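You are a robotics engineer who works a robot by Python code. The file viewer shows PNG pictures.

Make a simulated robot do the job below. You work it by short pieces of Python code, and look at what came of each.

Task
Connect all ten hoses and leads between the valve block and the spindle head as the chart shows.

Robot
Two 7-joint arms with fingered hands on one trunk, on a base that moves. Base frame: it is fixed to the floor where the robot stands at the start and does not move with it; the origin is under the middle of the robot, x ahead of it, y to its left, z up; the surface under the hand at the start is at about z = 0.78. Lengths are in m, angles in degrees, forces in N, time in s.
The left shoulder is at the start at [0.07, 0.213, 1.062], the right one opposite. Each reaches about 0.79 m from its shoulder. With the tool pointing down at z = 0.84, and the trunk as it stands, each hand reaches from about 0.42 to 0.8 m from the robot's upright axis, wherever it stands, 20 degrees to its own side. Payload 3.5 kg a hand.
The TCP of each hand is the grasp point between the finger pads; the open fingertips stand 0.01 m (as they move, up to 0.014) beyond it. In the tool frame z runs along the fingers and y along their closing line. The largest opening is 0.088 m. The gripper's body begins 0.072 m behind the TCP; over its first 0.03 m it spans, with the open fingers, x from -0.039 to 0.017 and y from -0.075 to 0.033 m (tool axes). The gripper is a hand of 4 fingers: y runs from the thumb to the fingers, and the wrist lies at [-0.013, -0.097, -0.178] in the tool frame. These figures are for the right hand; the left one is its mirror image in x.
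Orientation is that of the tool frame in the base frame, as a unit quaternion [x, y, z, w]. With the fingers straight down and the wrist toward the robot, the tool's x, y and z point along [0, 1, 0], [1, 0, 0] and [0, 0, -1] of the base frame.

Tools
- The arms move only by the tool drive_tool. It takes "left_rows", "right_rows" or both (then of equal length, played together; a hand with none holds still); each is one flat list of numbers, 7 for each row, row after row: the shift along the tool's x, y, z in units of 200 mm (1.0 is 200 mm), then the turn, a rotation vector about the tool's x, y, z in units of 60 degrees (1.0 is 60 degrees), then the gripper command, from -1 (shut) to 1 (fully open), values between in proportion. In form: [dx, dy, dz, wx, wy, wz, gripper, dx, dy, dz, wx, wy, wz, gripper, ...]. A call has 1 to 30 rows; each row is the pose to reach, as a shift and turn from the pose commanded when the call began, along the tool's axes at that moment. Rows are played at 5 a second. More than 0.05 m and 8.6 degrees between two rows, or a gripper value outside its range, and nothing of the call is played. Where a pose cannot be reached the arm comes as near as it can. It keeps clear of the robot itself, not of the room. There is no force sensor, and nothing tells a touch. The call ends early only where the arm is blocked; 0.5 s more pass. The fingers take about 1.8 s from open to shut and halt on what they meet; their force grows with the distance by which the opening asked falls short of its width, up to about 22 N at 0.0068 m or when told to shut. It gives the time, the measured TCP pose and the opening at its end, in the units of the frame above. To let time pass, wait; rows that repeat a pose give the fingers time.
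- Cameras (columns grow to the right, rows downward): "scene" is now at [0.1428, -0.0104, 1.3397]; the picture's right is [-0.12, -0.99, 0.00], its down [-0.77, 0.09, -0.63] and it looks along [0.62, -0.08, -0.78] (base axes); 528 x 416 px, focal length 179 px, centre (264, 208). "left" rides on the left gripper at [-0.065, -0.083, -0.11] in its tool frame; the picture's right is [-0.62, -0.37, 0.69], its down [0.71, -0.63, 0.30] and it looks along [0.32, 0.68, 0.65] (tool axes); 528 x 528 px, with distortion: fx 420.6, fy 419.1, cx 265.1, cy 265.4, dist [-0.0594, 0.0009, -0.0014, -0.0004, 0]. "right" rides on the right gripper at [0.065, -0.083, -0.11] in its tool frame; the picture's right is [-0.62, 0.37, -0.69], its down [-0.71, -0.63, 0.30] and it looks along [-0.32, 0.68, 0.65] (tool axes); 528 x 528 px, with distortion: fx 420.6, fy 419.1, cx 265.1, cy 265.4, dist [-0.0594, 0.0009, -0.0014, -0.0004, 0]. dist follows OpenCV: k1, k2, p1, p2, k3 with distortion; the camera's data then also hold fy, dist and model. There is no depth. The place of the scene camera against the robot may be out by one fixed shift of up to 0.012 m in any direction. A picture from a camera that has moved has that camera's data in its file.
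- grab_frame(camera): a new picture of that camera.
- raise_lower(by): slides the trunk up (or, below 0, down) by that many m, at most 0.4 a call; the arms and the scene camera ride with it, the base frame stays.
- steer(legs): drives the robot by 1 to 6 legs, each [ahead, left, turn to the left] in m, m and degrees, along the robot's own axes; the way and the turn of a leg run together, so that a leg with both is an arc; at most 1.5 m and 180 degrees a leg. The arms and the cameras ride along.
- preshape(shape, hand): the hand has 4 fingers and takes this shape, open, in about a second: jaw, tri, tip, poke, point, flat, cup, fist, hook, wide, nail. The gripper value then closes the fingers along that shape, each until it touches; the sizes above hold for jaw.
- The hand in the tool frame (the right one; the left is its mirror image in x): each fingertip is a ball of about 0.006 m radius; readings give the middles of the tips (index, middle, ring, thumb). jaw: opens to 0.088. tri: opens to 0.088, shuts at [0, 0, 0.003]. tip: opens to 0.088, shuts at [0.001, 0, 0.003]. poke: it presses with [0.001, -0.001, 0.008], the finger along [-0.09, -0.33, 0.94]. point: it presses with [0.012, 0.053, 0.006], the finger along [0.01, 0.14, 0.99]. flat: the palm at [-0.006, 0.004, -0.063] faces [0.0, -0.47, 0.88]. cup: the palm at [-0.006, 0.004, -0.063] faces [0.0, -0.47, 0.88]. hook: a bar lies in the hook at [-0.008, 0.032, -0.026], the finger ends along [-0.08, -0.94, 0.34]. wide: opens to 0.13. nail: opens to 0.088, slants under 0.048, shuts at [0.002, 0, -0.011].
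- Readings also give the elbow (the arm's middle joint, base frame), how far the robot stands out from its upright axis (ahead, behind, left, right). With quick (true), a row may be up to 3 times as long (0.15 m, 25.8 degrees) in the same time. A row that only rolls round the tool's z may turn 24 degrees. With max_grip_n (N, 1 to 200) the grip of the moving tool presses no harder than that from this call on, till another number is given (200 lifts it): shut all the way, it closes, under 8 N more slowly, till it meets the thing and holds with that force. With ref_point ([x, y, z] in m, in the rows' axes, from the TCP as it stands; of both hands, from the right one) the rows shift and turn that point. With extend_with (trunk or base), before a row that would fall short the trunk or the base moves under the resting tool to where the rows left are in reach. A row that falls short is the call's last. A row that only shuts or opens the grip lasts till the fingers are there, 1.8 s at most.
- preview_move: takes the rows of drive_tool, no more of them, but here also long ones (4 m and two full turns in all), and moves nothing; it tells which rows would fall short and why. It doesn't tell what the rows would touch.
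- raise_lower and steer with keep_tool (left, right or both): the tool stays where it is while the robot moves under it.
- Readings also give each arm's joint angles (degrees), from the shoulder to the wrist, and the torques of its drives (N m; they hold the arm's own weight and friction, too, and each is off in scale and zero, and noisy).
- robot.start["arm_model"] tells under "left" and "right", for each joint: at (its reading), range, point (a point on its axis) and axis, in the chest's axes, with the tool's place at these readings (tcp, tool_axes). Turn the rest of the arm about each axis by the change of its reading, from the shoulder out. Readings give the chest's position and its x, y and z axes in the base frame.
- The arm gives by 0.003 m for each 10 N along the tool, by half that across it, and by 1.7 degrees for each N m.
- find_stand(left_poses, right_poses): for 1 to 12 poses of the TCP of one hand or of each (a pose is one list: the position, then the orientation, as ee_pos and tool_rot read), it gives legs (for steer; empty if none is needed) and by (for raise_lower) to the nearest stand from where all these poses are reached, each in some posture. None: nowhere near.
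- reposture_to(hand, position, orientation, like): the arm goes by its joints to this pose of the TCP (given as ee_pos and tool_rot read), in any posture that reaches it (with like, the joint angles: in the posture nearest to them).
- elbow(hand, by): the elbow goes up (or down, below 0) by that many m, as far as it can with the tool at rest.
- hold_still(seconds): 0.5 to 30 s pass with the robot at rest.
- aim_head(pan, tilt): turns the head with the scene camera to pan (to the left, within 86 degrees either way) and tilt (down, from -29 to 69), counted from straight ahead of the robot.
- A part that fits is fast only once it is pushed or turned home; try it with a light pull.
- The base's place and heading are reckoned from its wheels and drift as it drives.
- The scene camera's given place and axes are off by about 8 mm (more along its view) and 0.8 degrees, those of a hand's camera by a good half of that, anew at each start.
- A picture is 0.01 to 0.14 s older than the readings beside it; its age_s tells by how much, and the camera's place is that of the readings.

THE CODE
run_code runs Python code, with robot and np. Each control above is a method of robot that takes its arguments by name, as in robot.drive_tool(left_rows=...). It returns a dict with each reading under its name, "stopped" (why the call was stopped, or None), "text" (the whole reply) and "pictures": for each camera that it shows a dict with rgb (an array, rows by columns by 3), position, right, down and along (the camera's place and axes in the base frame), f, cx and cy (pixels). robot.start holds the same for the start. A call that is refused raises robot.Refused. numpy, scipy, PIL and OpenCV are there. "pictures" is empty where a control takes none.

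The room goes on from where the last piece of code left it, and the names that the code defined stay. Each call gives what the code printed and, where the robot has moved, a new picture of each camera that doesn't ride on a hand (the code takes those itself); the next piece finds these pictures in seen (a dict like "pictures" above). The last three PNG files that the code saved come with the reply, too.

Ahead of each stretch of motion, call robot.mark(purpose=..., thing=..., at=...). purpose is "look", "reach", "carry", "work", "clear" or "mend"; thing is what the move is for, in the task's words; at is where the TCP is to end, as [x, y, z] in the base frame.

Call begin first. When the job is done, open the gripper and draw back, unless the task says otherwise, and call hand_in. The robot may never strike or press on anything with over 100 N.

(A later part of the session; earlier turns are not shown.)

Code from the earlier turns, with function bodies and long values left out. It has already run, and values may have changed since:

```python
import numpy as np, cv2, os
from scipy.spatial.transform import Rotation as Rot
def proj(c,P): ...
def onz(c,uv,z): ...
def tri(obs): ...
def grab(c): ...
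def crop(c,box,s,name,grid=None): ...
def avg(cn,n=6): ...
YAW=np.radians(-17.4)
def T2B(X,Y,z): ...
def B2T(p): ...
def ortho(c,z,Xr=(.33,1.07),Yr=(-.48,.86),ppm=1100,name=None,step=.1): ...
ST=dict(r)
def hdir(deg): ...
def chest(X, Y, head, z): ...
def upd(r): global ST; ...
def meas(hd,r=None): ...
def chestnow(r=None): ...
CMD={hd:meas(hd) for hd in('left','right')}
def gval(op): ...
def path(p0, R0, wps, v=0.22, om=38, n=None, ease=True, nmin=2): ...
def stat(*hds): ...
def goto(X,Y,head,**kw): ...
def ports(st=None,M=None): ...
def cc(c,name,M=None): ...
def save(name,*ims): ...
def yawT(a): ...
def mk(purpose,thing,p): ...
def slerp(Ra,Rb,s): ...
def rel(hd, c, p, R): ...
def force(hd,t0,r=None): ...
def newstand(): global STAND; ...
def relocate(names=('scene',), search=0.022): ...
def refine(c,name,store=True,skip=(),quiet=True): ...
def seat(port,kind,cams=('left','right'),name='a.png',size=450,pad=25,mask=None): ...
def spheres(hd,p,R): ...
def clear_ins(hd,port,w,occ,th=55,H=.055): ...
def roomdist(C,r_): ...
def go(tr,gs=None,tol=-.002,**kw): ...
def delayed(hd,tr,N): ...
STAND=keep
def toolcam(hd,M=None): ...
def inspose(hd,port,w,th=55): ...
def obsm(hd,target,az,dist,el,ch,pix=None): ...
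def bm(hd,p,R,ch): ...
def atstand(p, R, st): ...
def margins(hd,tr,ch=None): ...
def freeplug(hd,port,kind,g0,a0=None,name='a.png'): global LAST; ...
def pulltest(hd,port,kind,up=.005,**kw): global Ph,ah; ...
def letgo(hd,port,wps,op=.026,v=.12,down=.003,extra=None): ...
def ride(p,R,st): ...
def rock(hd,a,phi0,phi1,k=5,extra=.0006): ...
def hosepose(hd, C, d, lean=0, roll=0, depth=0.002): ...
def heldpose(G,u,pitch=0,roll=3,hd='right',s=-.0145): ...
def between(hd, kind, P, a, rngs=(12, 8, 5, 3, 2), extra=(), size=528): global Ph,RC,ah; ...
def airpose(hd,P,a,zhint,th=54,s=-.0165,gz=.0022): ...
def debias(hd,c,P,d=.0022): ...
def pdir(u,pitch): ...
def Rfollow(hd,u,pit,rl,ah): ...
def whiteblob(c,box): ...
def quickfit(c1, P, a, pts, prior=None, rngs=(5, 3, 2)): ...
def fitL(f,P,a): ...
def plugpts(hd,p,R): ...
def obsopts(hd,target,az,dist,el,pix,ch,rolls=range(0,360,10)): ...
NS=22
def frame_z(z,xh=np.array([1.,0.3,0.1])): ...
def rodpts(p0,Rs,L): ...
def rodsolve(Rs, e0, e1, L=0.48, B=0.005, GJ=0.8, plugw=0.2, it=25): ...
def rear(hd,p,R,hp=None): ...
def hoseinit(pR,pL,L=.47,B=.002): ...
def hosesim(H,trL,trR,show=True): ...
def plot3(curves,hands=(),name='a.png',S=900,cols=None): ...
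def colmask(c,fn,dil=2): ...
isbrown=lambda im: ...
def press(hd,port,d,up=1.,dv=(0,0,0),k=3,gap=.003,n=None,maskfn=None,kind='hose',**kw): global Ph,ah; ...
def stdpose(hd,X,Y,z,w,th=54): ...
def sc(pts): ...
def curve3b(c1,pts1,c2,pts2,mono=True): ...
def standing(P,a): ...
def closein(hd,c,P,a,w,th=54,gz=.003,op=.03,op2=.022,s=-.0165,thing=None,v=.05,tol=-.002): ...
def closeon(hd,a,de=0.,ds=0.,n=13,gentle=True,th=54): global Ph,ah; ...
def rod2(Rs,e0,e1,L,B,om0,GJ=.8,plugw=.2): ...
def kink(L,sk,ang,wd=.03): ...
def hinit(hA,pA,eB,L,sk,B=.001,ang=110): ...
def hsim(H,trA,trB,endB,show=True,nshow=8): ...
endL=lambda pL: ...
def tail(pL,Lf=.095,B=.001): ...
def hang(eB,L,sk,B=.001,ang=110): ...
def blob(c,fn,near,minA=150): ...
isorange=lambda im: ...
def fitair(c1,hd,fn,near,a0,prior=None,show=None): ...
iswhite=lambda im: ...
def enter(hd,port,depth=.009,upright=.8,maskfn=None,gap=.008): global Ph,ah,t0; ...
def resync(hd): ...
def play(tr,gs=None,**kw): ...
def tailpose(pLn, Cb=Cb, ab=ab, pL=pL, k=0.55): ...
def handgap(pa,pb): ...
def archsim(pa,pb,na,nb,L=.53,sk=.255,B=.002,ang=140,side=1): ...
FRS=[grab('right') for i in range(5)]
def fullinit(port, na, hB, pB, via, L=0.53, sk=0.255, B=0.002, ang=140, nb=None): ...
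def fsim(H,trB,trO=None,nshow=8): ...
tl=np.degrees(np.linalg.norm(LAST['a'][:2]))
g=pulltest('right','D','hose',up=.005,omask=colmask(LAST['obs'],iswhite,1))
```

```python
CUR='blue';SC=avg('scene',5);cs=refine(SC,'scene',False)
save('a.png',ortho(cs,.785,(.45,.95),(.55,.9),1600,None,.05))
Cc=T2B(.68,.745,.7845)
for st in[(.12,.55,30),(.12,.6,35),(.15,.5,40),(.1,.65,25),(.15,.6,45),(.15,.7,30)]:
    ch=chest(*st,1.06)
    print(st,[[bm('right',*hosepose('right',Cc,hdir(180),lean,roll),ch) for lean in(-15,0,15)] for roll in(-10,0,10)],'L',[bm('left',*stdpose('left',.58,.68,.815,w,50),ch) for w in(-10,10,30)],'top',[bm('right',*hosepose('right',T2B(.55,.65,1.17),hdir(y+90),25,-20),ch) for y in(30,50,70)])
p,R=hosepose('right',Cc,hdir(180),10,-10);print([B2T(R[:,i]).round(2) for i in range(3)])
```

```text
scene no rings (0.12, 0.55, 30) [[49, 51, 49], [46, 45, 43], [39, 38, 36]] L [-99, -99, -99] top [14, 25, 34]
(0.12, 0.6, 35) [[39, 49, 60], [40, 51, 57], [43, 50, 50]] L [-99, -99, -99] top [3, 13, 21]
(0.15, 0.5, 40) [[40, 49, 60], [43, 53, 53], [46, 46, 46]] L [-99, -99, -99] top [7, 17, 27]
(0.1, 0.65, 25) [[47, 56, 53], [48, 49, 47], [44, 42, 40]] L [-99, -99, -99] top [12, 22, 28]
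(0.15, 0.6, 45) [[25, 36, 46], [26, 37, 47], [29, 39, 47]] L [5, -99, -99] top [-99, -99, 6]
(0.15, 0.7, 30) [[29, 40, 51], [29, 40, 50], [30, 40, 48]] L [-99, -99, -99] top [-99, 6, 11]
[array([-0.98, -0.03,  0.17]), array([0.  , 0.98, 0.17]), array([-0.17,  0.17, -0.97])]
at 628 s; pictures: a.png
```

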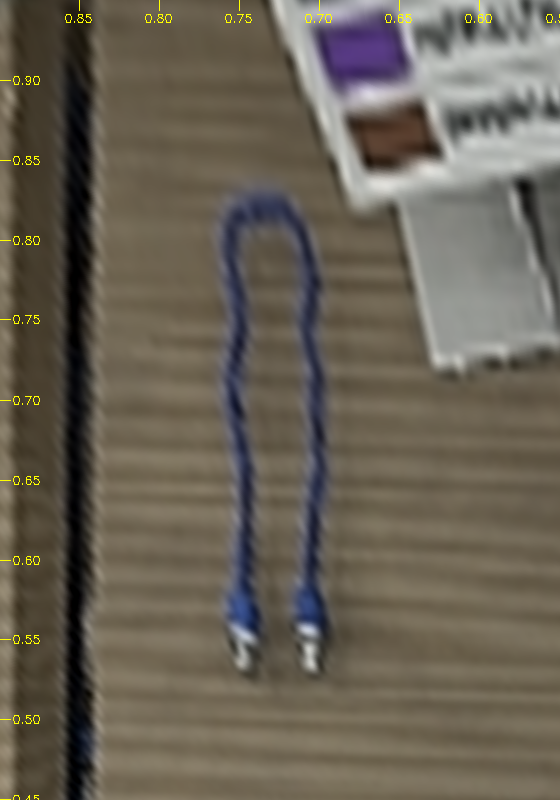

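```python
Pp=ports()
print('clear1',[(w,round(clear_ins('left','1',w,['5','6'],48)*1e3)) for w in(-30,-60,-90)])
for st in[(-.12,.1,-5),(-.12,.15,-5),(-.1,.12,0),(-.15,.15,-5),(-.12,.05,0),(-.12,.18,-10)]:
    ch=chest(*st,1.06)
    print(st,'LE',[bm('left',*inspose('left','E',w,48),ch) for w in(-25,-35,-50)],'L1',[bm('left',*inspose('left','1',w,48),ch) for w in(-60,-85)],'Lspot',[bm('left',*stdpose('left',.42,-.06,.815,w,50),ch) for w in(-55,-70)],
      'Rtop',[bm('right',*hosepose('right',T2B(.39,-.06,1.17),hdir(y+90),20,-15),ch) for y in(-15,0,20)],'RoE',[obsm('right',Pp['E'],az,.4,48,ch) for az in(-95,-115)],'Ro1',[obsm('right',Pp['1'],az,.36,35,ch) for az in(-120,-145)])
for st in[(.05,.5,25),(.08,.55,30),(.1,.55,35),(.05,.6,25)]:
    ch=chest(*st,1.06)
    print(st,[[bm('right',*hosepose('right',Cc,hdir(180),lean,roll),ch) for lean in(-15,0)] for roll in(-10,0)],'top',[bm('right',*hosepose('right',T2B(.55,.65,1.25),hdir(y+90),20,-20),ch) for y in(30,50,70)])
print([{k:round(v*1e3) for k,v in roomdist(*spheres('right',*hosepose('right',Cc,hdir(180),lean,-5))).items() if v<.08} for lean in(-15,0)])
```

```text
clear1 [(-30, 63), (-60, 54), (-90, 39)]
(-0.12, 0.1, -5) LE [18, 27, 41] L1 [35, 50] Lspot [17, 30] Rtop [17, 23, 31] RoE [34, 45] Ro1 [47, 33]
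(-0.12, 0.15, -5) LE [11, 21, 34] L1 [31, 46] Lspot [16, 23] Rtop [16, 21, 29] RoE [31, 48] Ro1 [49, 28]
(-0.1, 0.12, 0) LE [11, 21, 34] L1 [32, 47] Lspot [15, 23] Rtop [11, 15, 22] RoE [41, 46] Ro1 [45, 27]
(-0.15, 0.15, -5) LE [13, 21, 32] L1 [39, 54] Lspot [15, 23] Rtop [20, 25, 31] RoE [-99, 46] Ro1 [51, 40]
(-0.12, 0.05, 0) LE [21, 30, 44] L1 [41, 58] Lspot [23, 33] Rtop [15, 20, 28] RoE [45, 47] Ro1 [47, 31]
(-0.12, 0.18, -10) LE [10, 20, 34] L1 [26, 40] Lspot [15, 23] Rtop [20, 26, 31] RoE [14, 46] Ro1 [51, 30]
(0.05, 0.5, 25) [[34, 30], [28, 17]] top [19, 26, 28]
(0.08, 0.55, 30) [[50, 48], [43, 42]] top [11, 19, 23]
(0.1, 0.55, 35) [[48, 58], [51, 51]] top [5, 12, 19]
(0.05, 0.6, 25) [[47, 45], [41, 39]] top [14, 21, 23]
[{'table': -5, 'chart': 47}, {'table': -5, 'chart': 23}]
at 628 s; pictures: none, as the robot has not moved
```

```python
ST4=(.05,.56,27);ST5=(-.12,.06,-3)
Cc=T2B(.68,.748,.7845);pg,Rg=hosepose('right',Cc,hdir(180),-10,-5)
aR=(T2B(.55,.67,1.19),Rg);nR=atstand(*aR,ST4);print(B2T(nR[0]))
pL=CMD['left'];nL=stdpose('left',.31,.47,1.08,-55,45)
trL=path(*pL,[(pL[0]+T2B(-.06,.05,.01),slerp(pL[1],nL[1],.2)),nL],v=.16)
trR=path(*CMD['right'],[(T2B(.45,.0,1.12),slerp(CMD['right'][1],nR[1],.5)),nR],v=.18)
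trR=delayed('right',trR,max(len(trR),len(trL)+3))
print(margins('left',trL),margins('right',trR),B2T(ride(*nL,ST4)[0]))
mk('reach','blue hose',nR[0]);r=go({'left':trL,'right':trR},{'right':[gval(.02)]})
LC=grab('left');SC=avg('scene',3);RCm=grab('right');save('a.png',LC['rgb'],crop(SC,(230,110,350,230),4.4,None,20))
```

```text
[0.3914 0.2123 1.1881]
[43, 44, 37, 31, 25, 20, 16, 11, 8, 5, 5] [47, 44, 40, 34, 30, 26, 24, 22, 20, 19, 19, 19, 20, 20] [0.3772 0.8776 1.0812]
rows 14 near: {}
at 632 s; pictures: scene, a.png
```

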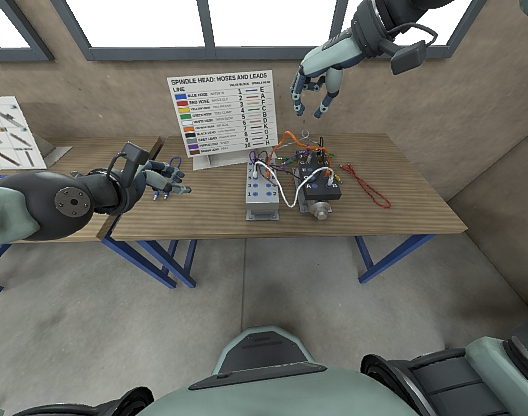

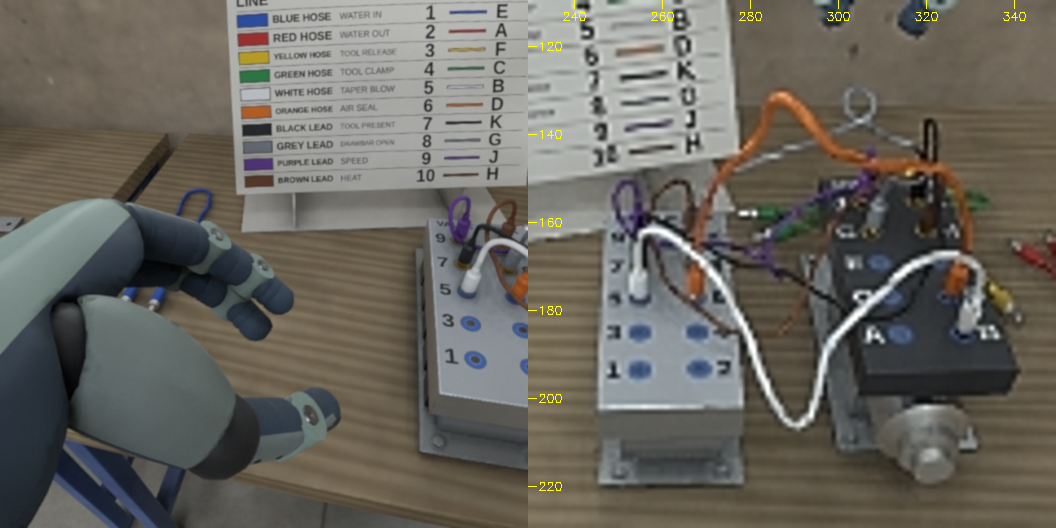

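```python
def goto2(st,purpose,thing,hd_='right',cams=('scene',)):
    mk(purpose,thing,ride(*CMD[hd_],st)[0]);t_=ST['time_s'];r=goto(*st);newstand();print('ride',round(r['time_s']-t_,1),'s',r['stopped'])
    for h in CMD:CMD[h]=resync(h)
    if cams:relocate(cams)
    return r
OV=dict(S=cc(SC,'scene'),R=cc(RCm,'right'),st=STAND)
r=goto2(ST4,'reach','blue hose')
RCm=avg('right',3);SC=avg('scene',3)
save('a.png',RCm['rgb'],ortho(cc(RCm,'right'),.7845,(.5,.87),(.62,.84),1400,None,.05),ortho(cc(SC,'scene'),.7845,(.5,.87),(.62,.84),1400,None,.05))
```

```text
ride 2.7 s None
resync left [ 1.  -0.3  0. ] 0.13
resync right [-0.6  0.7 -0.1] 0.06
stand [ 0.05   0.554 27.     1.061] offset [-10.9  -1.6   0.1   0.1   0.1   3.8] [['1', '2', '3', '4', 'A', 'C', 'E']] res 1.2
at 635 s; pictures: scene, a.png
```

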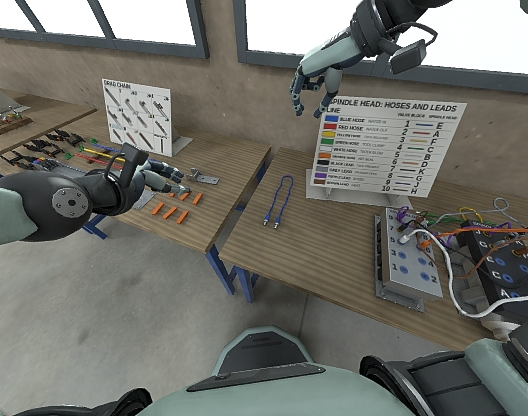

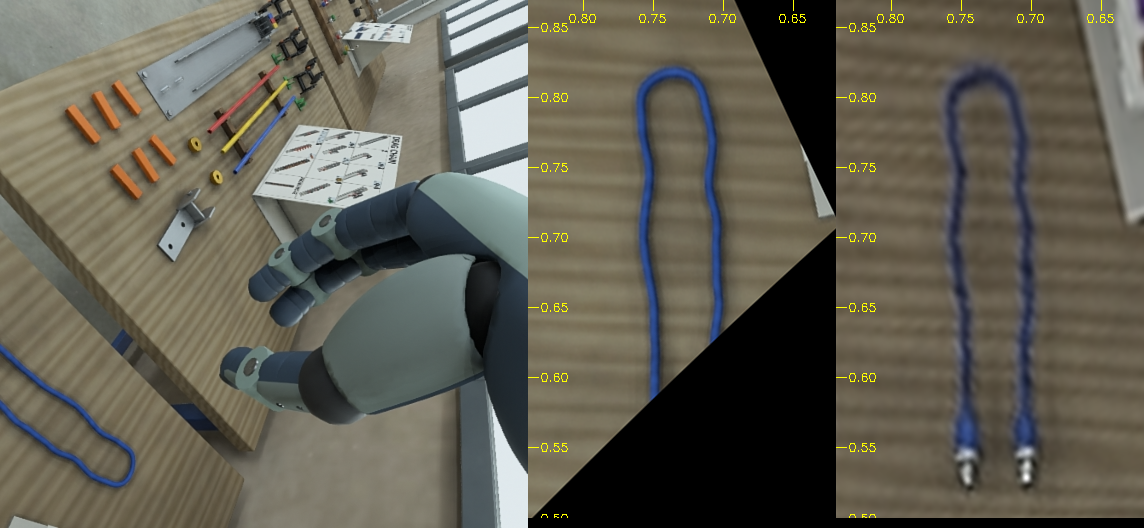

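```python
hd='right';R0c=RCm
Cc=T2B(.675,.754,.7845);dcord=hdir(188);pg,Rg=hosepose('right',Cc,dcord,-5,0);pp=pg-Rg[:,2]*.032
mk('reach','blue hose',pp)
r=go({hd:path(*CMD[hd],[(pp+T2B(-.04,-.02,.12),Rg),(pp,Rg)],v=.2)},{hd:[gval(.018)]});stat('right')
RCm=avg('right',3);save('a.png',RCm['rgb'],ortho(cc(RCm,'right'),.7845,(.61,.74),(.68,.81),4000,None,.02),ortho(cc(R0c,'right'),.7845,(.61,.74),(.68,.81),4000,None,.02))
```

```text
rows 12 near: {'r-table': (27, 11)}
right T [0.6715 0.7536 0.819 ] err mm [-0.6 -0.   0.6] deg 0.32 open 0.0175 q [106.9, 15.7, 35.3, 58.1, 3.4, -39.2, -83.0] elb [0.49 0.47 1.12]
at 638 s; pictures: scene, a.png
```

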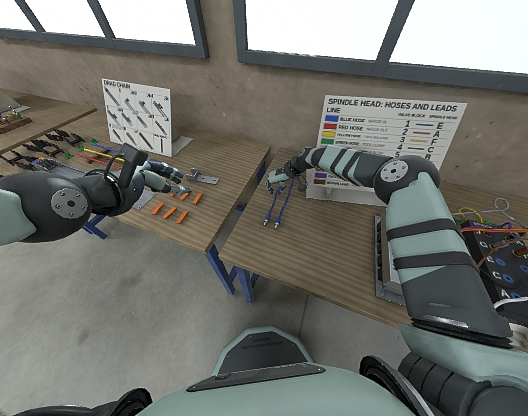

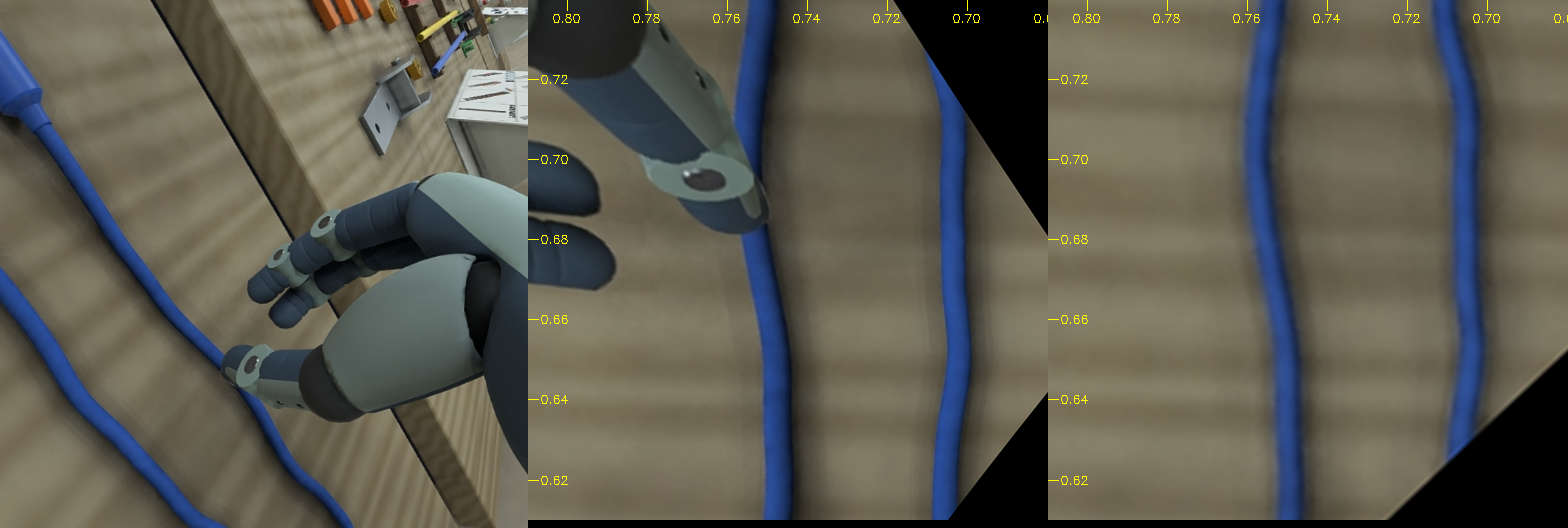

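```python
Cc=T2B(.675,.7525,.786);dcord=hdir(191);pg,Rg=rel('right',RCm,*hosepose('right',Cc,dcord,0,0));t0=np.array(ST['right_joint torques'])
mk('reach','blue hose',pg);tr=path(*CMD[hd],[(pg-Rg[:,2]*.012,Rg),(pg,Rg)],v=.06)
r=go({hd:tr},{hd:[gval(.016)]},tol=-.006);print('F',force(hd,t0));stat('right')
r=play({hd:[(pg,Rg)]},{hd:[-1]},max_grip_n=10);print(r['right_fingertips'],'F',force(hd,t0));L1=grab('right')
p1=pg+[0,0,.035];mk('carry','blue hose',p1);r=play({hd:path(pg,Rg,[(p1,Rg)],v=.07)});print(r['right_fingertips'])
RCm=grab('right');save('a.png',crop(L1,(150,230,350,430),2.6,None,20),crop(RCm,(150,230,350,430),2.6,None,20),RCm['rgb'])
```

```text
rows 5 near: {'r-table': (-2, 4), 'r-chart': (19, 4)}
F [-0.7  0.5  2.2]
right T [0.6753 0.7534 0.7905] err mm [-0.9  0.8  1.7] deg 0.17 open 0.0161 q [97.6, 11.8, 36.0, 41.7, 1.2, -51.6, -83.0] elb [0.49 0.49 1.08]
[[0.0091, 0.0063, 0.0043], [-0.0072, 0.0065, 0.0042], [-0.0213, -0.0059, -0.0452], [0.0005, -0.0088, 0.0033]] F [-0.2  1.5  3.9]
[[0.0057, -0.0028, 0.0002], [-0.0075, 0.0048, 0.0045], [-0.0207, -0.005, -0.0543], [0.0006, -0.006, 0.0035]]
at 642 s; pictures: scene, a.png
```

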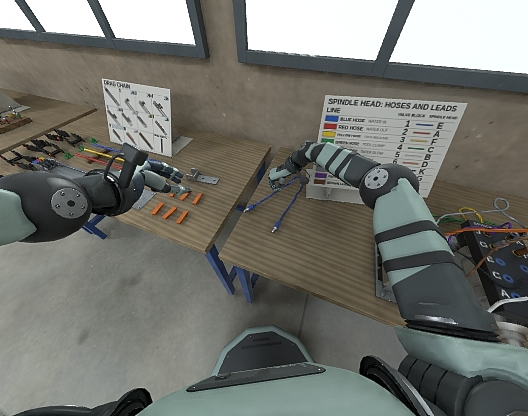

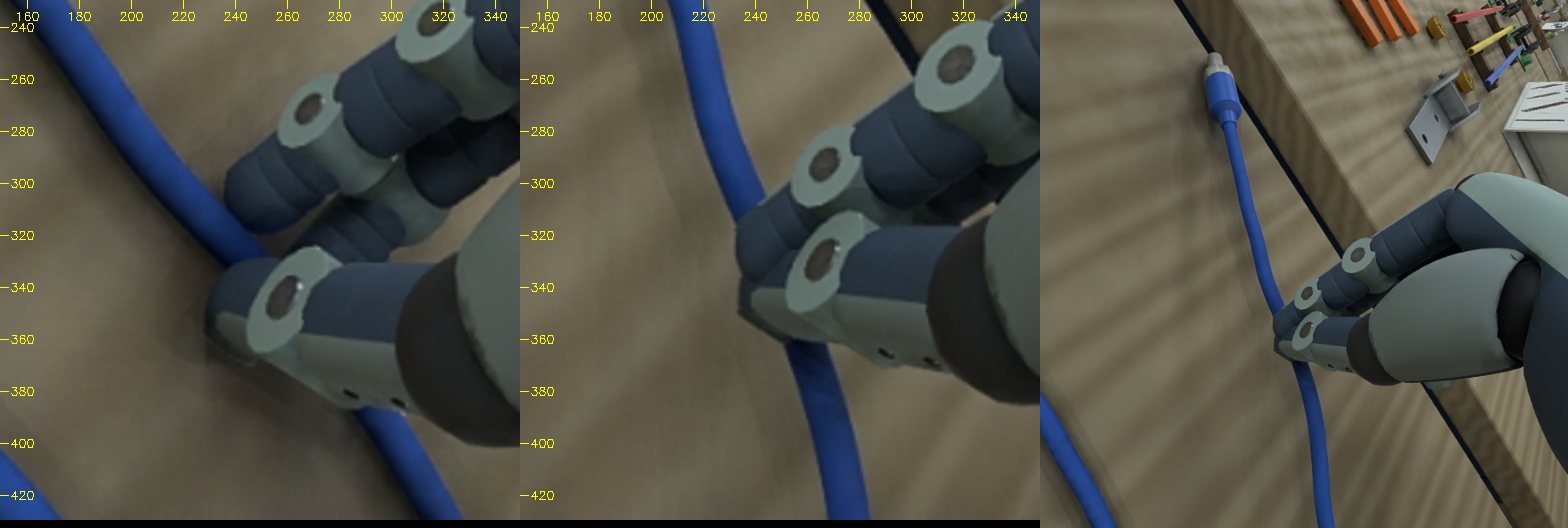

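```python
RCm=avg('right',3);SC=avg('scene',4);c1=cc(RCm,'right');cs=cc(SC,'scene')
save('a.png',ortho(c1,.786,(.5,.87),(.62,.92),1500,None,.05),ortho(cs,.786,(.5,.87),(.62,.92),1500,None,.05),crop(SC,(235,150,315,240),6,None,10))
print(ST['right_fingertips'])
```

```text
[[0.0057, -0.0028, 0.0002], [-0.0075, 0.0048, 0.0045], [-0.0207, -0.005, -0.0543], [0.0006, -0.006, 0.0035]]
at 642 s; pictures: a.png
```

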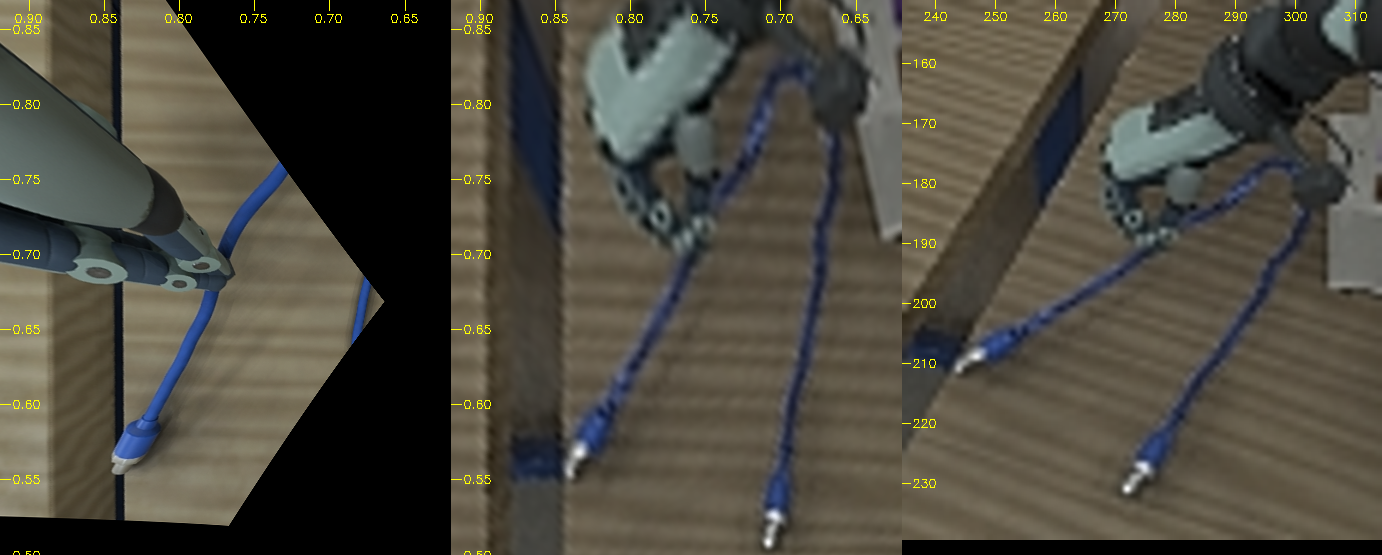

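```python
tc=toolcam('right');F=np.array(ST['right_fingertips']);mid=(F[1]+F[3])/2;nrm=(F[1]-F[3])/np.linalg.norm(F[1]-F[3])
isblue=lambda im:(im[...,2]>im[...,0]*1.9)&(im[...,2]>im[...,1]*1.5)&(im[...,2]>55)
m=isblue(RCm['rgb'].astype(float));pts=[]
for y in list(range(255,305,8))+list(range(368,420,8)):
    xs=np.where(m[y,200:300])[0]+200
    if len(xs)>5:pts.append((xs.mean(),y,len(xs)))
pts=np.array(pts);print(pts.round(1).tolist());cf=np.polyfit(pts[:,1],pts[:,0],2)
zz=np.array([0,0,1.]);zz-=nrm*(zz@nrm);zz/=np.linalg.norm(zz)
for dz in(-.002,0,.002,.004,.006):
    u=proj(tc,mid+zz*dz);print(dz,u.round(1),round(np.polyval(cf,u[1])-u[0],1))
```

```text
[[219.5, 255.0, 14.0], [221.5, 263.0, 14.0], [223.5, 271.0, 14.0], [226.0, 279.0, 15.0], [229.0, 287.0, 15.0], [232.0, 295.0, 15.0], [235.5, 303.0, 16.0], [264.0, 376.0, 15.0], [266.0, 384.0, 15.0], [268.5, 392.0, 16.0], [270.5, 400.0, 16.0], [272.5, 408.0, 16.0], [274.0, 416.0, 15.0]]
-0.002 [268.6 337.8] -19.9
0 [264.6 338.9] -15.4
0.002 [260.5 340. ] -11.0
0.004 [256.6 341.1] -6.6
0.006 [252.7 342.1] -2.4
at 642 s; pictures: none, as the robot has not moved
```

```python
p,R=CMD[hd];p2=T2B(.645,.683,.812);R2=R
mk('mend','blue hose, laid across its other strand',p2)
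r=go({hd:path(p,R,[(T2B(.655,.71,.825),R),(p2,R2)],v=.07)});print(r['right_fingertips'])
RCm=avg('right',2);SC=avg('scene',3);c1=cc(RCm,'right');cs=cc(SC,'scene')
save('a.png',RCm['rgb'],ortho(c1,.785,(.47,.82),(.58,.86),1500,None,.05),ortho(cs,.785,(.47,.82),(.58,.86),1500,None,.05))
```

```text
rows 8 near: {'r-table': (21, 7)}
[[0.0057, -0.0028, 0.0002], [-0.0075, 0.0048, 0.0045], [-0.0214, -0.004, -0.0552], [0.0006, -0.006, 0.0035]]
at 644 s; pictures: scene, a.png
```

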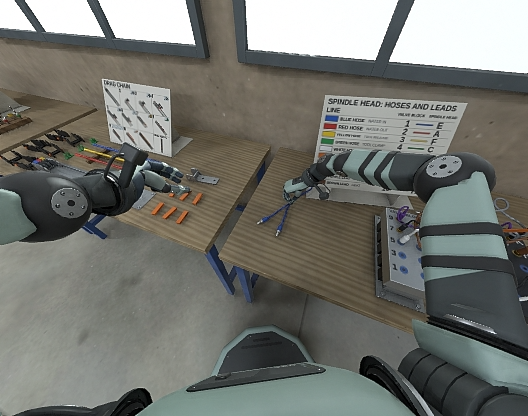

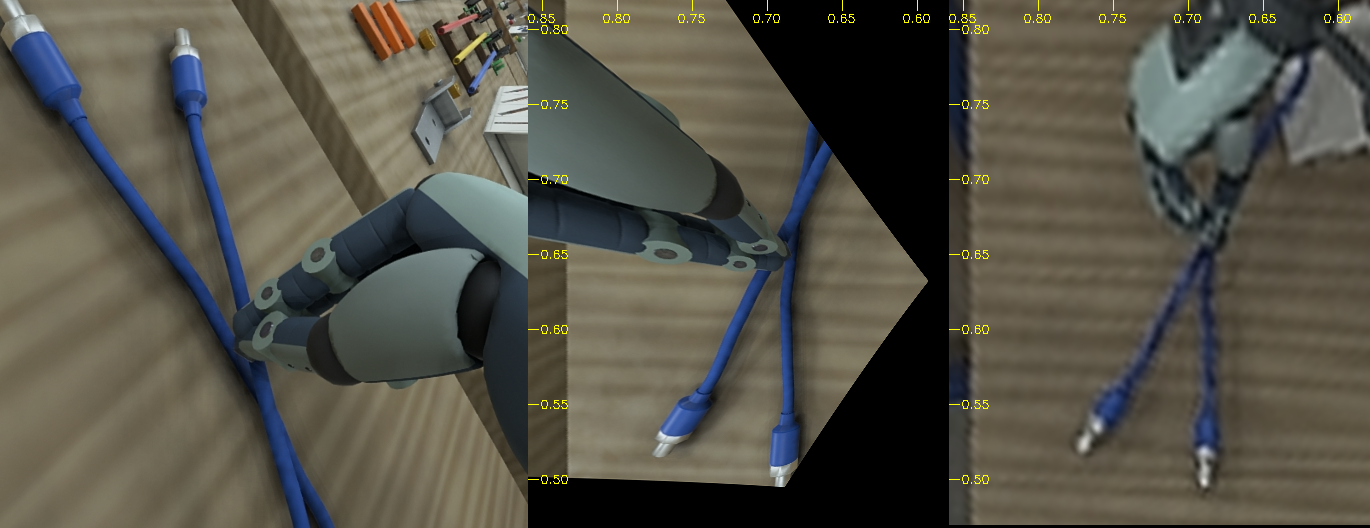

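```python
p,R=CMD[hd];p1=p-[0,0,.0105];pg,Rg=hosepose('right',T2B(.646,.684,.791),hdir(160),0,0);p2=pg+[0,0,.022]
mk('mend','blue hose, new grip',p2)
tr=path(p,R,[(p1,R)],n=3)+[(p1,R)]+path(p1,R,[(p2,Rg)],n=5)
r=go({hd:tr},{hd:[-1]*3+[gval(.016)]})
RCm=avg('right',3);SC=avg('scene',3);c1=cc(RCm,'right');cs=cc(SC,'scene')
save('a.png',RCm['rgb'],ortho(c1,.790,(.58,.71),(.62,.75),4000,None,.02),ortho(cs,.785,(.47,.82),(.58,.86),1500,None,.05))
```

```text
rows 10 near: {'r-table': (11, 2)}
at 647 s; pictures: scene, a.png
```

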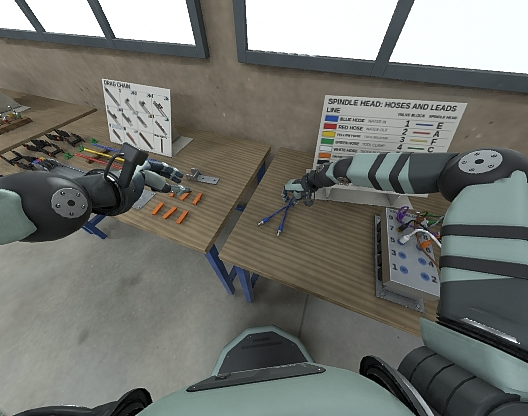

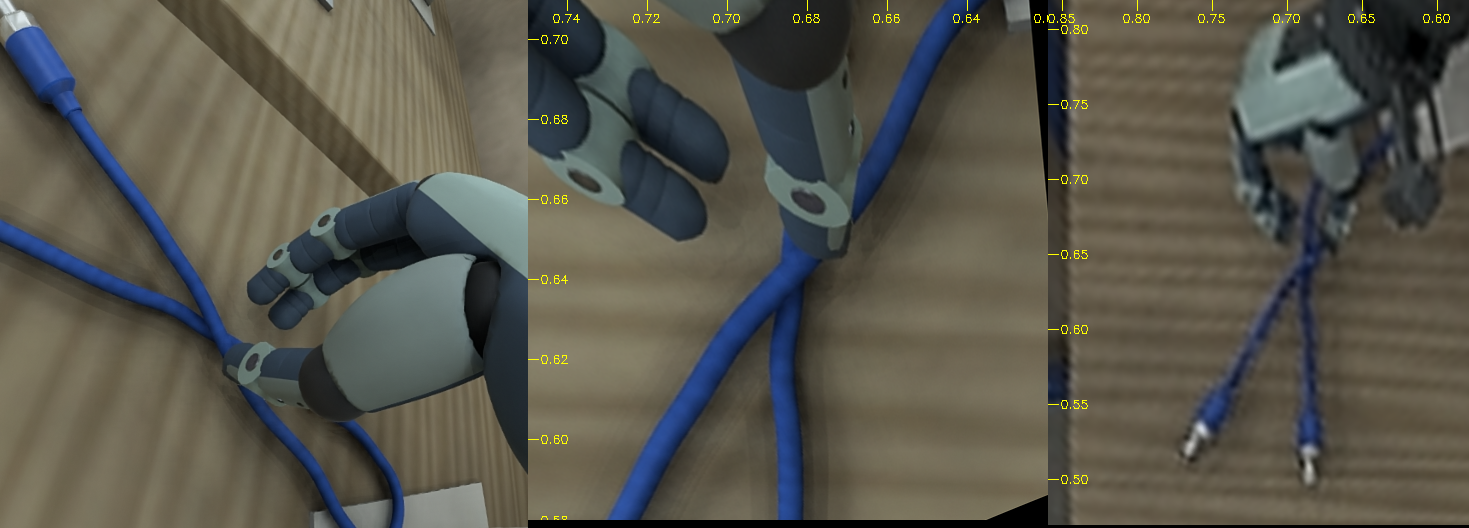

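```python
Cc=T2B(.611,.7075,.7878);pg,Rg=rel('right',RCm,*hosepose('right',Cc,hdir(149),0,0))
mk('reach','blue hose',pg);tr=path(*CMD[hd],[(pg+[0,0,.018],Rg),(pg,Rg)],v=.07)
r=go({hd:tr+[tr[-1]]},{hd:[gval(.015)]*len(tr)+[-1]},tol=-.004,max_grip_n=12);print(r['right_fingertips']);L1=grab('right')
p1=pg+[0,0,.035];mk('carry','blue hose',p1);r=play({hd:path(pg,Rg,[(p1,Rg)],v=.07)});print(r['right_fingertips'])
RCm=grab('right');save('a.png',crop(L1,(150,230,350,430),2.6,None,20),crop(RCm,(150,230,350,430),2.6,None,20),RCm['rgb'])
```

```text
rows 8 near: {'r-table': (1, 6)}
[[0.0086, 0.0044, 0.004], [-0.0076, 0.0035, 0.005], [-0.0207, -0.0059, -0.0459], [0.0, -0.0124, 0.004]]
[[0.008, 0.0031, 0.0041], [-0.0108, 0.0024, 0.0056], [-0.0216, -0.004, -0.0555], [-0.0006, -0.0107, 0.0045]]
at 652 s; pictures: scene, a.png
```

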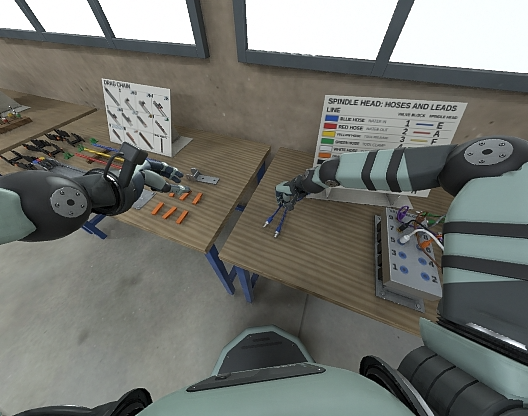

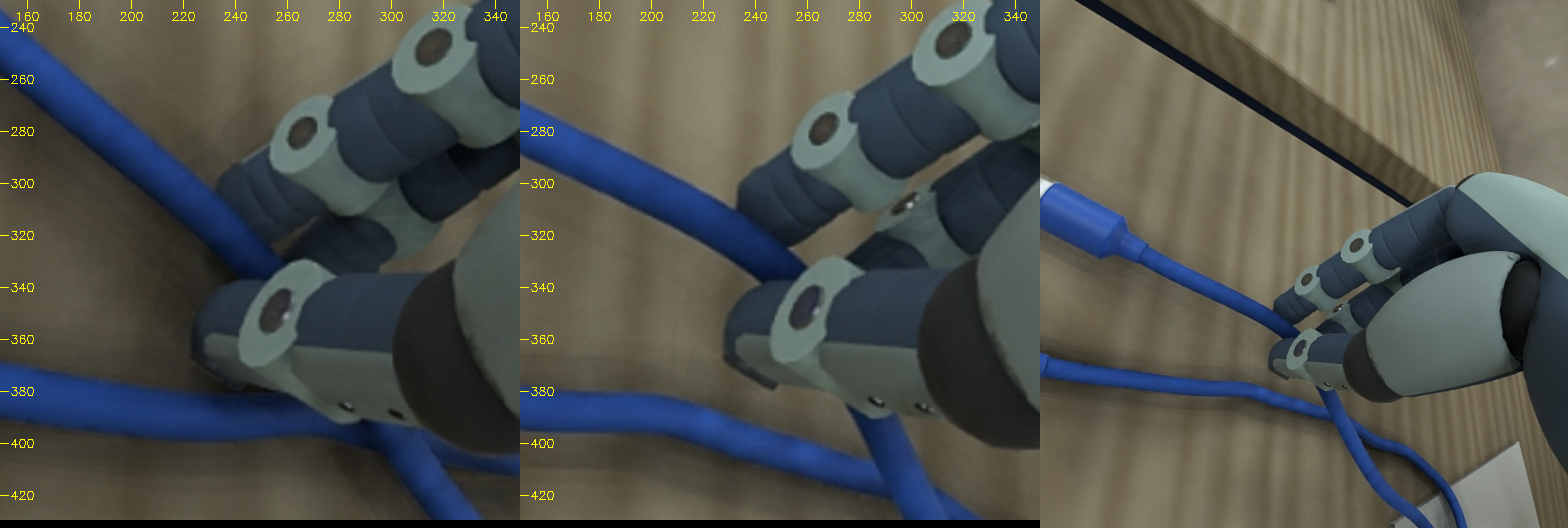

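```python
ch5=chest(*ST5,1.06)
for X,Y,z in((.27,-.08,1.27),(.31,-.08,1.27),(.31,-.15,1.27),(.38,-.07,1.21)):
    print(X,Y,z,[(y,[bm('right',*hosepose('right',T2B(X,Y,z),hdir(y+90),lean,roll),ch5) for lean,roll in((20,-15),(20,-35),(35,-35),(35,-50))]) for y in(0,20,40)])
```

```text
0.27 -0.08 1.27 [(0, [4, 9, 19, 11]), (20, [12, 23, 30, 20]), (40, [16, 30, 35, 32])]
0.31 -0.08 1.27 [(0, [8, 13, 24, 16]), (20, [14, 26, 33, 26]), (40, [18, 32, 37, 40])]
0.31 -0.15 1.27 [(0, [6, 12, 23, 20]), (20, [11, 24, 32, 32]), (40, [12, 30, 35, 41])]
0.38 -0.07 1.21 [(0, [19, 22, 28, 19]), (20, [26, 36, 39, 31]), (40, [28, 39, 41, 46])]
at 652 s; pictures: none, as the robot has not moved
```

```python
FRc=np.array([[0,-1.,0],[0,0,-1],[1,0,0]]).T;print(np.linalg.det(FRc))
endR=lambda p:(p[0]+p[1]@[0,-.003,.003],p[1]@FRc)
aR=hosepose('right',T2B(.30,-.08,1.27),hdir(15+90),35,-35);nR=atstand(*aR,ST5)
def hang2(eB,L,sk,B=.002,ang=140):
    Fs=eB[1]@np.diag([1,-1,-1]);R2=np.array([Fs]*NS)
    for it in range(2):R2,PP,_,_=rod2(R2,(eB[0],Fs),None,L,B,kink(L,L-sk,ang))
    d=R2[-1][:,2];return PP,PP[-1]+d*.053,d,yawT(R2[-1][:,0])
PP,tp,d,na=hang2(endR(aR),.46,.26);print(B2T(tp),B2T(d),na,B2T(nR[0]))
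trR=path(*CMD['right'],[(T2B(.60,.70,.98),slerp(CMD['right'][1],nR[1],.25)),(T2B(.53,.68,1.17),slerp(CMD['right'][1],nR[1],.7)),nR],v=.1)
print(margins('right',trR));mk('carry','blue hose',nR[0]);r=go({'right':trR});print(r['right_fingertips'])
RCm=grab('right');LC=grab('left');save('a.png',RCm['rgb'],LC['rgb'])
```

```text
1.0
[ 0.2994 -0.1197  0.7968] [-0.1108  0.0304 -0.9934] 161.2900024466762 [0.4837 0.645  1.2701]
[47, 46, 46, 45, 44, 43, 42, 41, 40, 39, 39, 38, 38, 37, 37, 36, 35, 35, 34, 34, 33, 33, 32, 31, 31, 30]
rows 26 near: {}
[[0.008, 0.0031, 0.0041], [-0.0108, 0.0024, 0.0056], [-0.0216, -0.004, -0.0555], [-0.0007, -0.0121, 0.0031]]
at 659 s; pictures: scene, a.png
```

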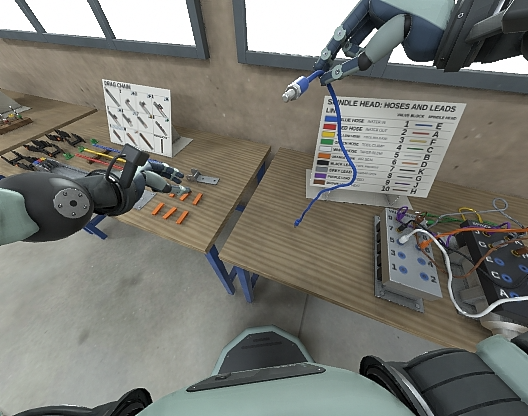

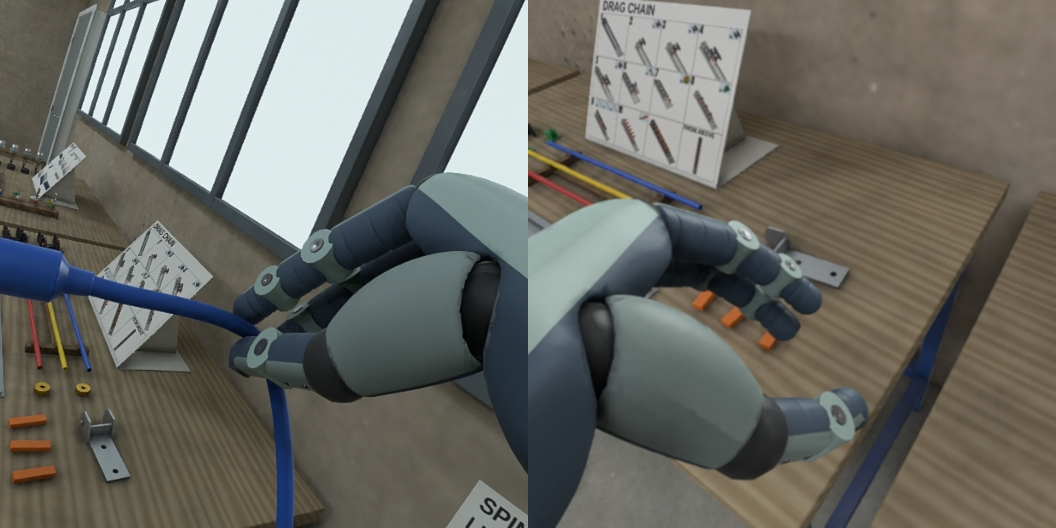

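```python
def gotov(sts,purpose,thing,hd_='right',cams=('scene',)):
    x,y,hh=ST['robot x, y, heading'];legs=[]
    for X,Y,head in sts:
        tg=T2B(X,Y,0);d=tg-[x,y,0];phi=np.radians(head+np.degrees(YAW)-hh);v=Rot.from_euler('z',-(np.radians(hh)+phi/2)).apply(d)/np.sinc(phi/2/np.pi)
        legs.append([float(v[0]),float(v[1]),float(np.degrees(phi))]);x,y,hh=tg[0],tg[1],hh+np.degrees(phi)
    mk(purpose,thing,ride(*CMD[hd_],sts[-1])[0]);t_=ST['time_s'];r=upd(robot.steer(legs=legs));newstand();print('ride',round(r['time_s']-t_,1),'s',r['stopped'])
    for h in CMD:CMD[h]=meas(h)
    for h in CMD:CMD[h]=resync(h)
    if cams:relocate(cams)
    return r
SC=grab('scene');cs=cc(SC,'scene');print([B2T(onz(cs,(296,225),z)).round(3) for z in(.79,.83,.87)])
r=gotov([(-.16,.42,10),ST5],'carry','blue hose to port E');print(r['right_fingertips'])
RCm=grab('right');LC=grab('left');save('a.png',RCm['rgb'],LC['rgb'])
```

```text
[array([0.562, 0.634, 0.79 ]), array([0.534, 0.633, 0.83 ]), array([0.507, 0.631, 0.87 ])]
ride 10.4 s None
resync left [ 0.1  1.  -0.6] 0.25
resync right [-0.5  1.8  1.2] 0.11
stand [-0.122  0.066 -2.7    1.062] offset [-6.3  5.2  0.1  0.1  0.1  6.7] [['1', 'A', 'C']] res 0.2
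[[0.008, 0.0031, 0.0041], [-0.0108, 0.0024, 0.0056], [-0.0216, -0.004, -0.0555], [-0.0007, -0.0121, 0.0031]]
at 680 s; pictures: scene, a.png
```

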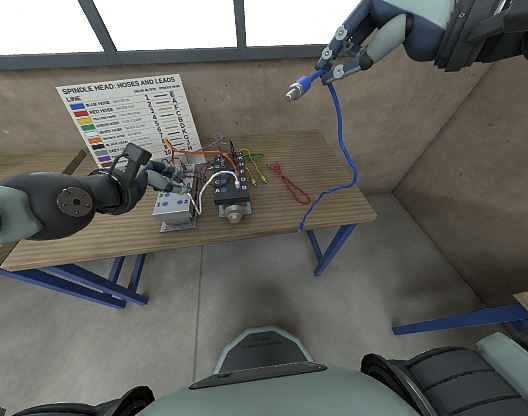

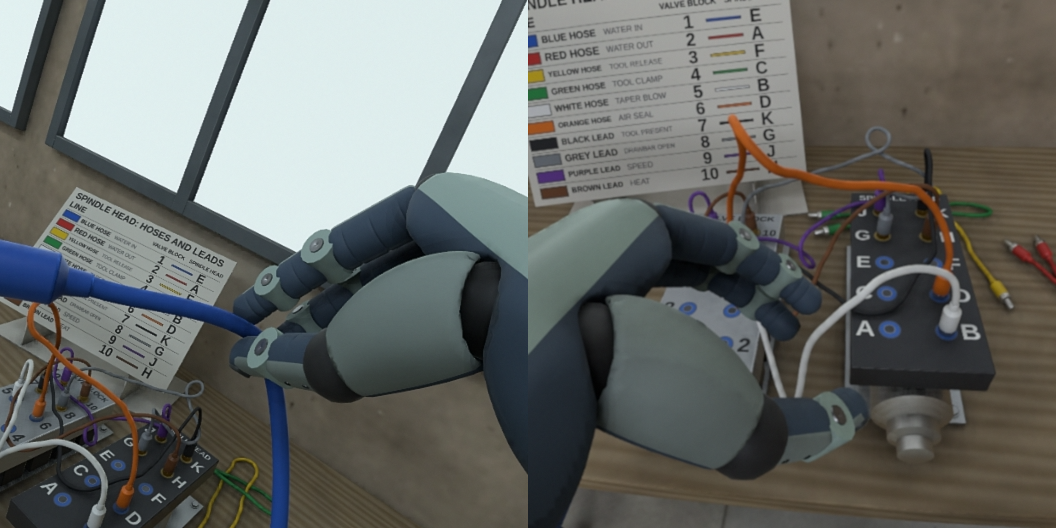

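```python
relocate(('left','right'));SC=avg('scene',3);cs=cc(SC,'scene');cl=refine(LC,'left',False);cr=refine(RCm,'right',False)
print([B2T(onz(cs,(301,228),z)).round(3) for z in(.83,.87,.90)])
Ol=[(412,275),(418,250),(415,215),(400,192),(360,186),(300,183),(250,170),(222,148),(205,120)];Or=[(127,488),(126,460),(118,425),(105,400),(80,380),(50,355),(32,332),(30,312),(35,298)]
ORG=curve3b(cl,Ol,cr,Or)
for q in ORG:print('orange',B2T(q[:3]).round(3),round(q[3]*1e3,1))
Wl=[(424,302),(424,282),(410,271),(380,273),(345,288),(305,320),(280,352),(273,392)];Wr=[(97,505),(100,480),(92,460),(70,447),(40,446),(12,452),(0,458)]
for q in curve3b(cl,Wl[:6],cr,Wr):print('white',B2T(q[:3]).round(3),round(q[3]*1e3,1))
save('a.png',crop(SC,(280,170,370,250),7,None,10),crop(LC,(310,190,470,350),3.5,None,20))
```

```text
stand [-0.122  0.066 -2.7    1.062] offset [-6.4  8.1  0.1  0.1  0.1  9.9] [['3', '4', 'A', 'C', 'E'], ['A', 'C', 'E', 'F']] res 0.6
l:3,4,A,C,E 0.4mm/0.1px r:A,C,E,F 0.3mm/0.1px [array([ 0.327, -0.121,  0.83 ]), array([ 0.304, -0.107,  0.87 ]), array([ 0.286, -0.097,  0.9  ])]
orange [0.528 0.079 0.92 ] 0.7
orange [0.514 0.084 0.962] 0.1
orange [0.496 0.098 1.012] 0.1
orange [0.482 0.115 1.042] 0.0
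orange [0.462 0.144 1.059] 0.0
orange [0.457 0.18  1.064] 0.1
orange [0.452 0.209 1.075] 0.0
orange [0.458 0.225 1.086] 0.1
orange [0.466 0.235 1.1  ] 0.0
white [0.478 0.08  0.938] 0.1
white [0.476 0.085 0.963] 0.0
white [0.474 0.098 0.977] 0.0
white [0.477 0.12  0.97 ] 0.0
white [0.464 0.146 0.966] 0.0
white [0.447 0.176 0.946] 0.1
at 684 s; pictures: a.png
```

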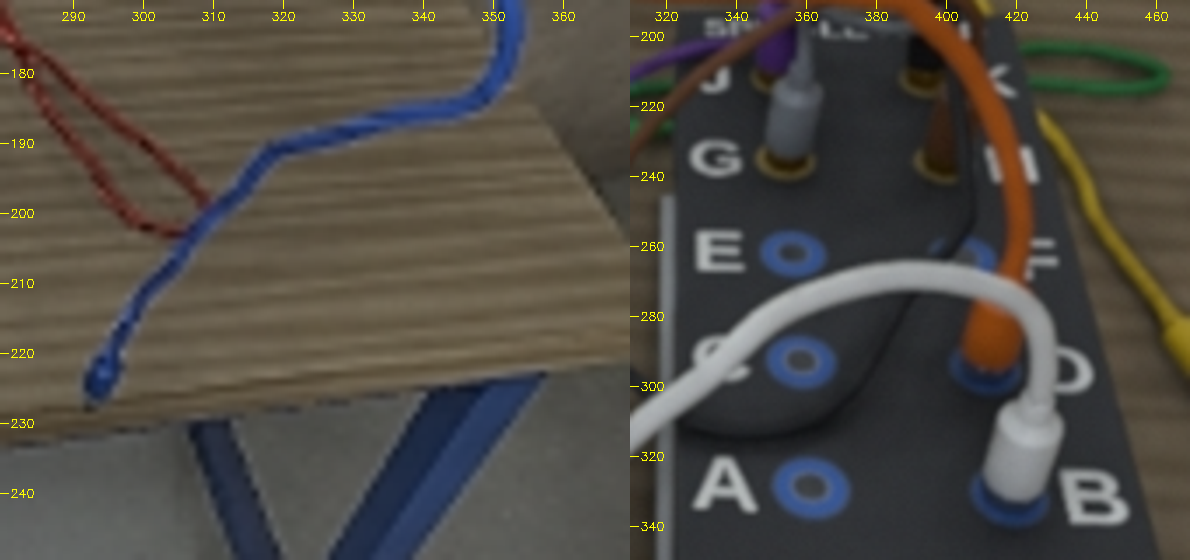

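```python
Pn,e=tri([(cl,(383,449)),(cs,(236.5,217.5))]);print(B2T(Pn),e,B2T(ports()['A']),B2T(ports()['B']))
_roomdist0=roomdist
def roomdist(C,r_):
    o=_roomdist0(C,r_);Pp=ports();m=(Pp['A']+Pp['B'])/2
    o['nose']=min((np.linalg.norm(C-(m+T2B(dx,0,-.055)),axis=1)-r_-rr).min() for dx,rr in((-.055,.036),(-.085,.022),(-.1,.014)));return o
ch=chestnow()
for X,Y in((.42,-.07),(.42,-.1),(.45,-.12)):print(X,Y,[(w,bm('left',*stdpose('left',X,Y,.815,w,49),ch),{k:round(v*1e3) for k,v in roomdist(*spheres('left',*stdpose('left',X,Y+.04,.82,w,49))).items() if v<.03 and k!='table'}) for w in(-45,-55,-70)])
```

```text
[0.4108 0.0961 0.8125] [np.float64(0.006233174866649319), np.float64(0.0062331748666493774)] [0.4803 0.1261 0.8956] [0.4808 0.076  0.8956]
0.42 -0.07 [(-45, 6, {'spindle': 19, 'nose': 24}), (-55, 19, {'spindle': 13, 'nose': 19}), (-70, 31, {'spindle': 2, 'nose': 12})]
0.42 -0.1 [(-45, 5, {}), (-55, 18, {}), (-70, 27, {})]
0.45 -0.12 [(-45, 12, {}), (-55, 16, {}), (-70, 24, {})]
at 684 s; pictures: none, as the robot has not moved
```

```python
pR1=(T2B(.42,-.085,1.205),CMD['right'][1]);trR=path(*CMD['right'],[(T2B(.40,-.083,1.26),pR1[1]),pR1],n=16)
WG=-62;pL1=stdpose('left',.395,-.04,.845,WG,49);trL=path(*CMD['left'],[(T2B(.31,.08,.98),slerp(CMD['left'][1],pL1[1],.6)),pL1],n=16)
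print(margins('left',trL),margins('right',trR));mk('reach','blue hose plug',pL1[0])
r=go({'left':trL,'right':trR},{'left':[gval(.03)]})
FRS=[grab('left') for i in range(3)];save('a.png',FRS[0]['rgb'],FRS[-1]['rgb'])
```

```text
[4, 2, -99, -99, -99, -99, -99, 3, 6, 10, 14, 19, 22, 22, 24, 25] [31, 32, 33, 34, 34, 35, 36, 36, 37, 37, 38, 39, 40, 41, 42, 43]
rows 16 near: {}
left hand would fall short: row 3, 4, 5, 6, 7 (row 3: joint 4 at its end (1 is at the shoulder); short by 0.009 m and 0.0 degrees; another posture of the arm reaches the last pose; with extend_with the robot looks for a place from which the rows are in reach)
left fingertips at the last pose, as now bent (base frame): [[0.387, -0.159, 0.848], [0.385, -0.15, 0.838], [0.35, -0.109, 0.86], [0.343, -0.162, 0.844]]
right fingertips at the last pose, as now bent (base frame): [[0.377, -0.198, 1.208], [0.383, -0.213, 1.197], [0.352, -0.255, 1.23], [0.368, -0.206, 1.196]]
Traceback (most recent call last):
  File "code373", line 4, in <module>
    r=go({'left':trL,'right':trR},{'left':[gval(.03)]})
  File "code55", line 33, in go
    if not preview(tr): raise RuntimeError('out of reach')
                        ^^^^^^^^^^^^^^^^^^^^^^^^^^^^^^^^^^
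RuntimeError: out of reach
at 684 s; pictures: scene
```

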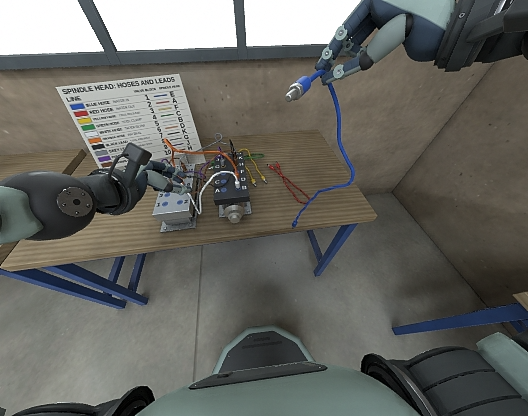

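```python
Rv=stdpose('left',0,0,0,-75,49)[1]
trL=path(*CMD['left'],[(T2B(.345,.12,1.04),Rv),(T2B(.37,.0,.94),slerp(Rv,pL1[1],.4)),pL1],n=16)
print(margins('left',trL));mk('reach','blue hose plug',pL1[0])
r=go({'left':trL,'right':trR},{'left':[gval(.03)]})
FRS=[grab('left') for i in range(3)];save('a.png',FRS[0]['rgb'],FRS[-1]['rgb'])
```

```text
[5, 6, 7, 9, 9, 11, 12, 14, 16, 19, 22, 25, 28, 26, 25, 25]
rows 16 near: {}
at 689 s; pictures: scene, a.png
```

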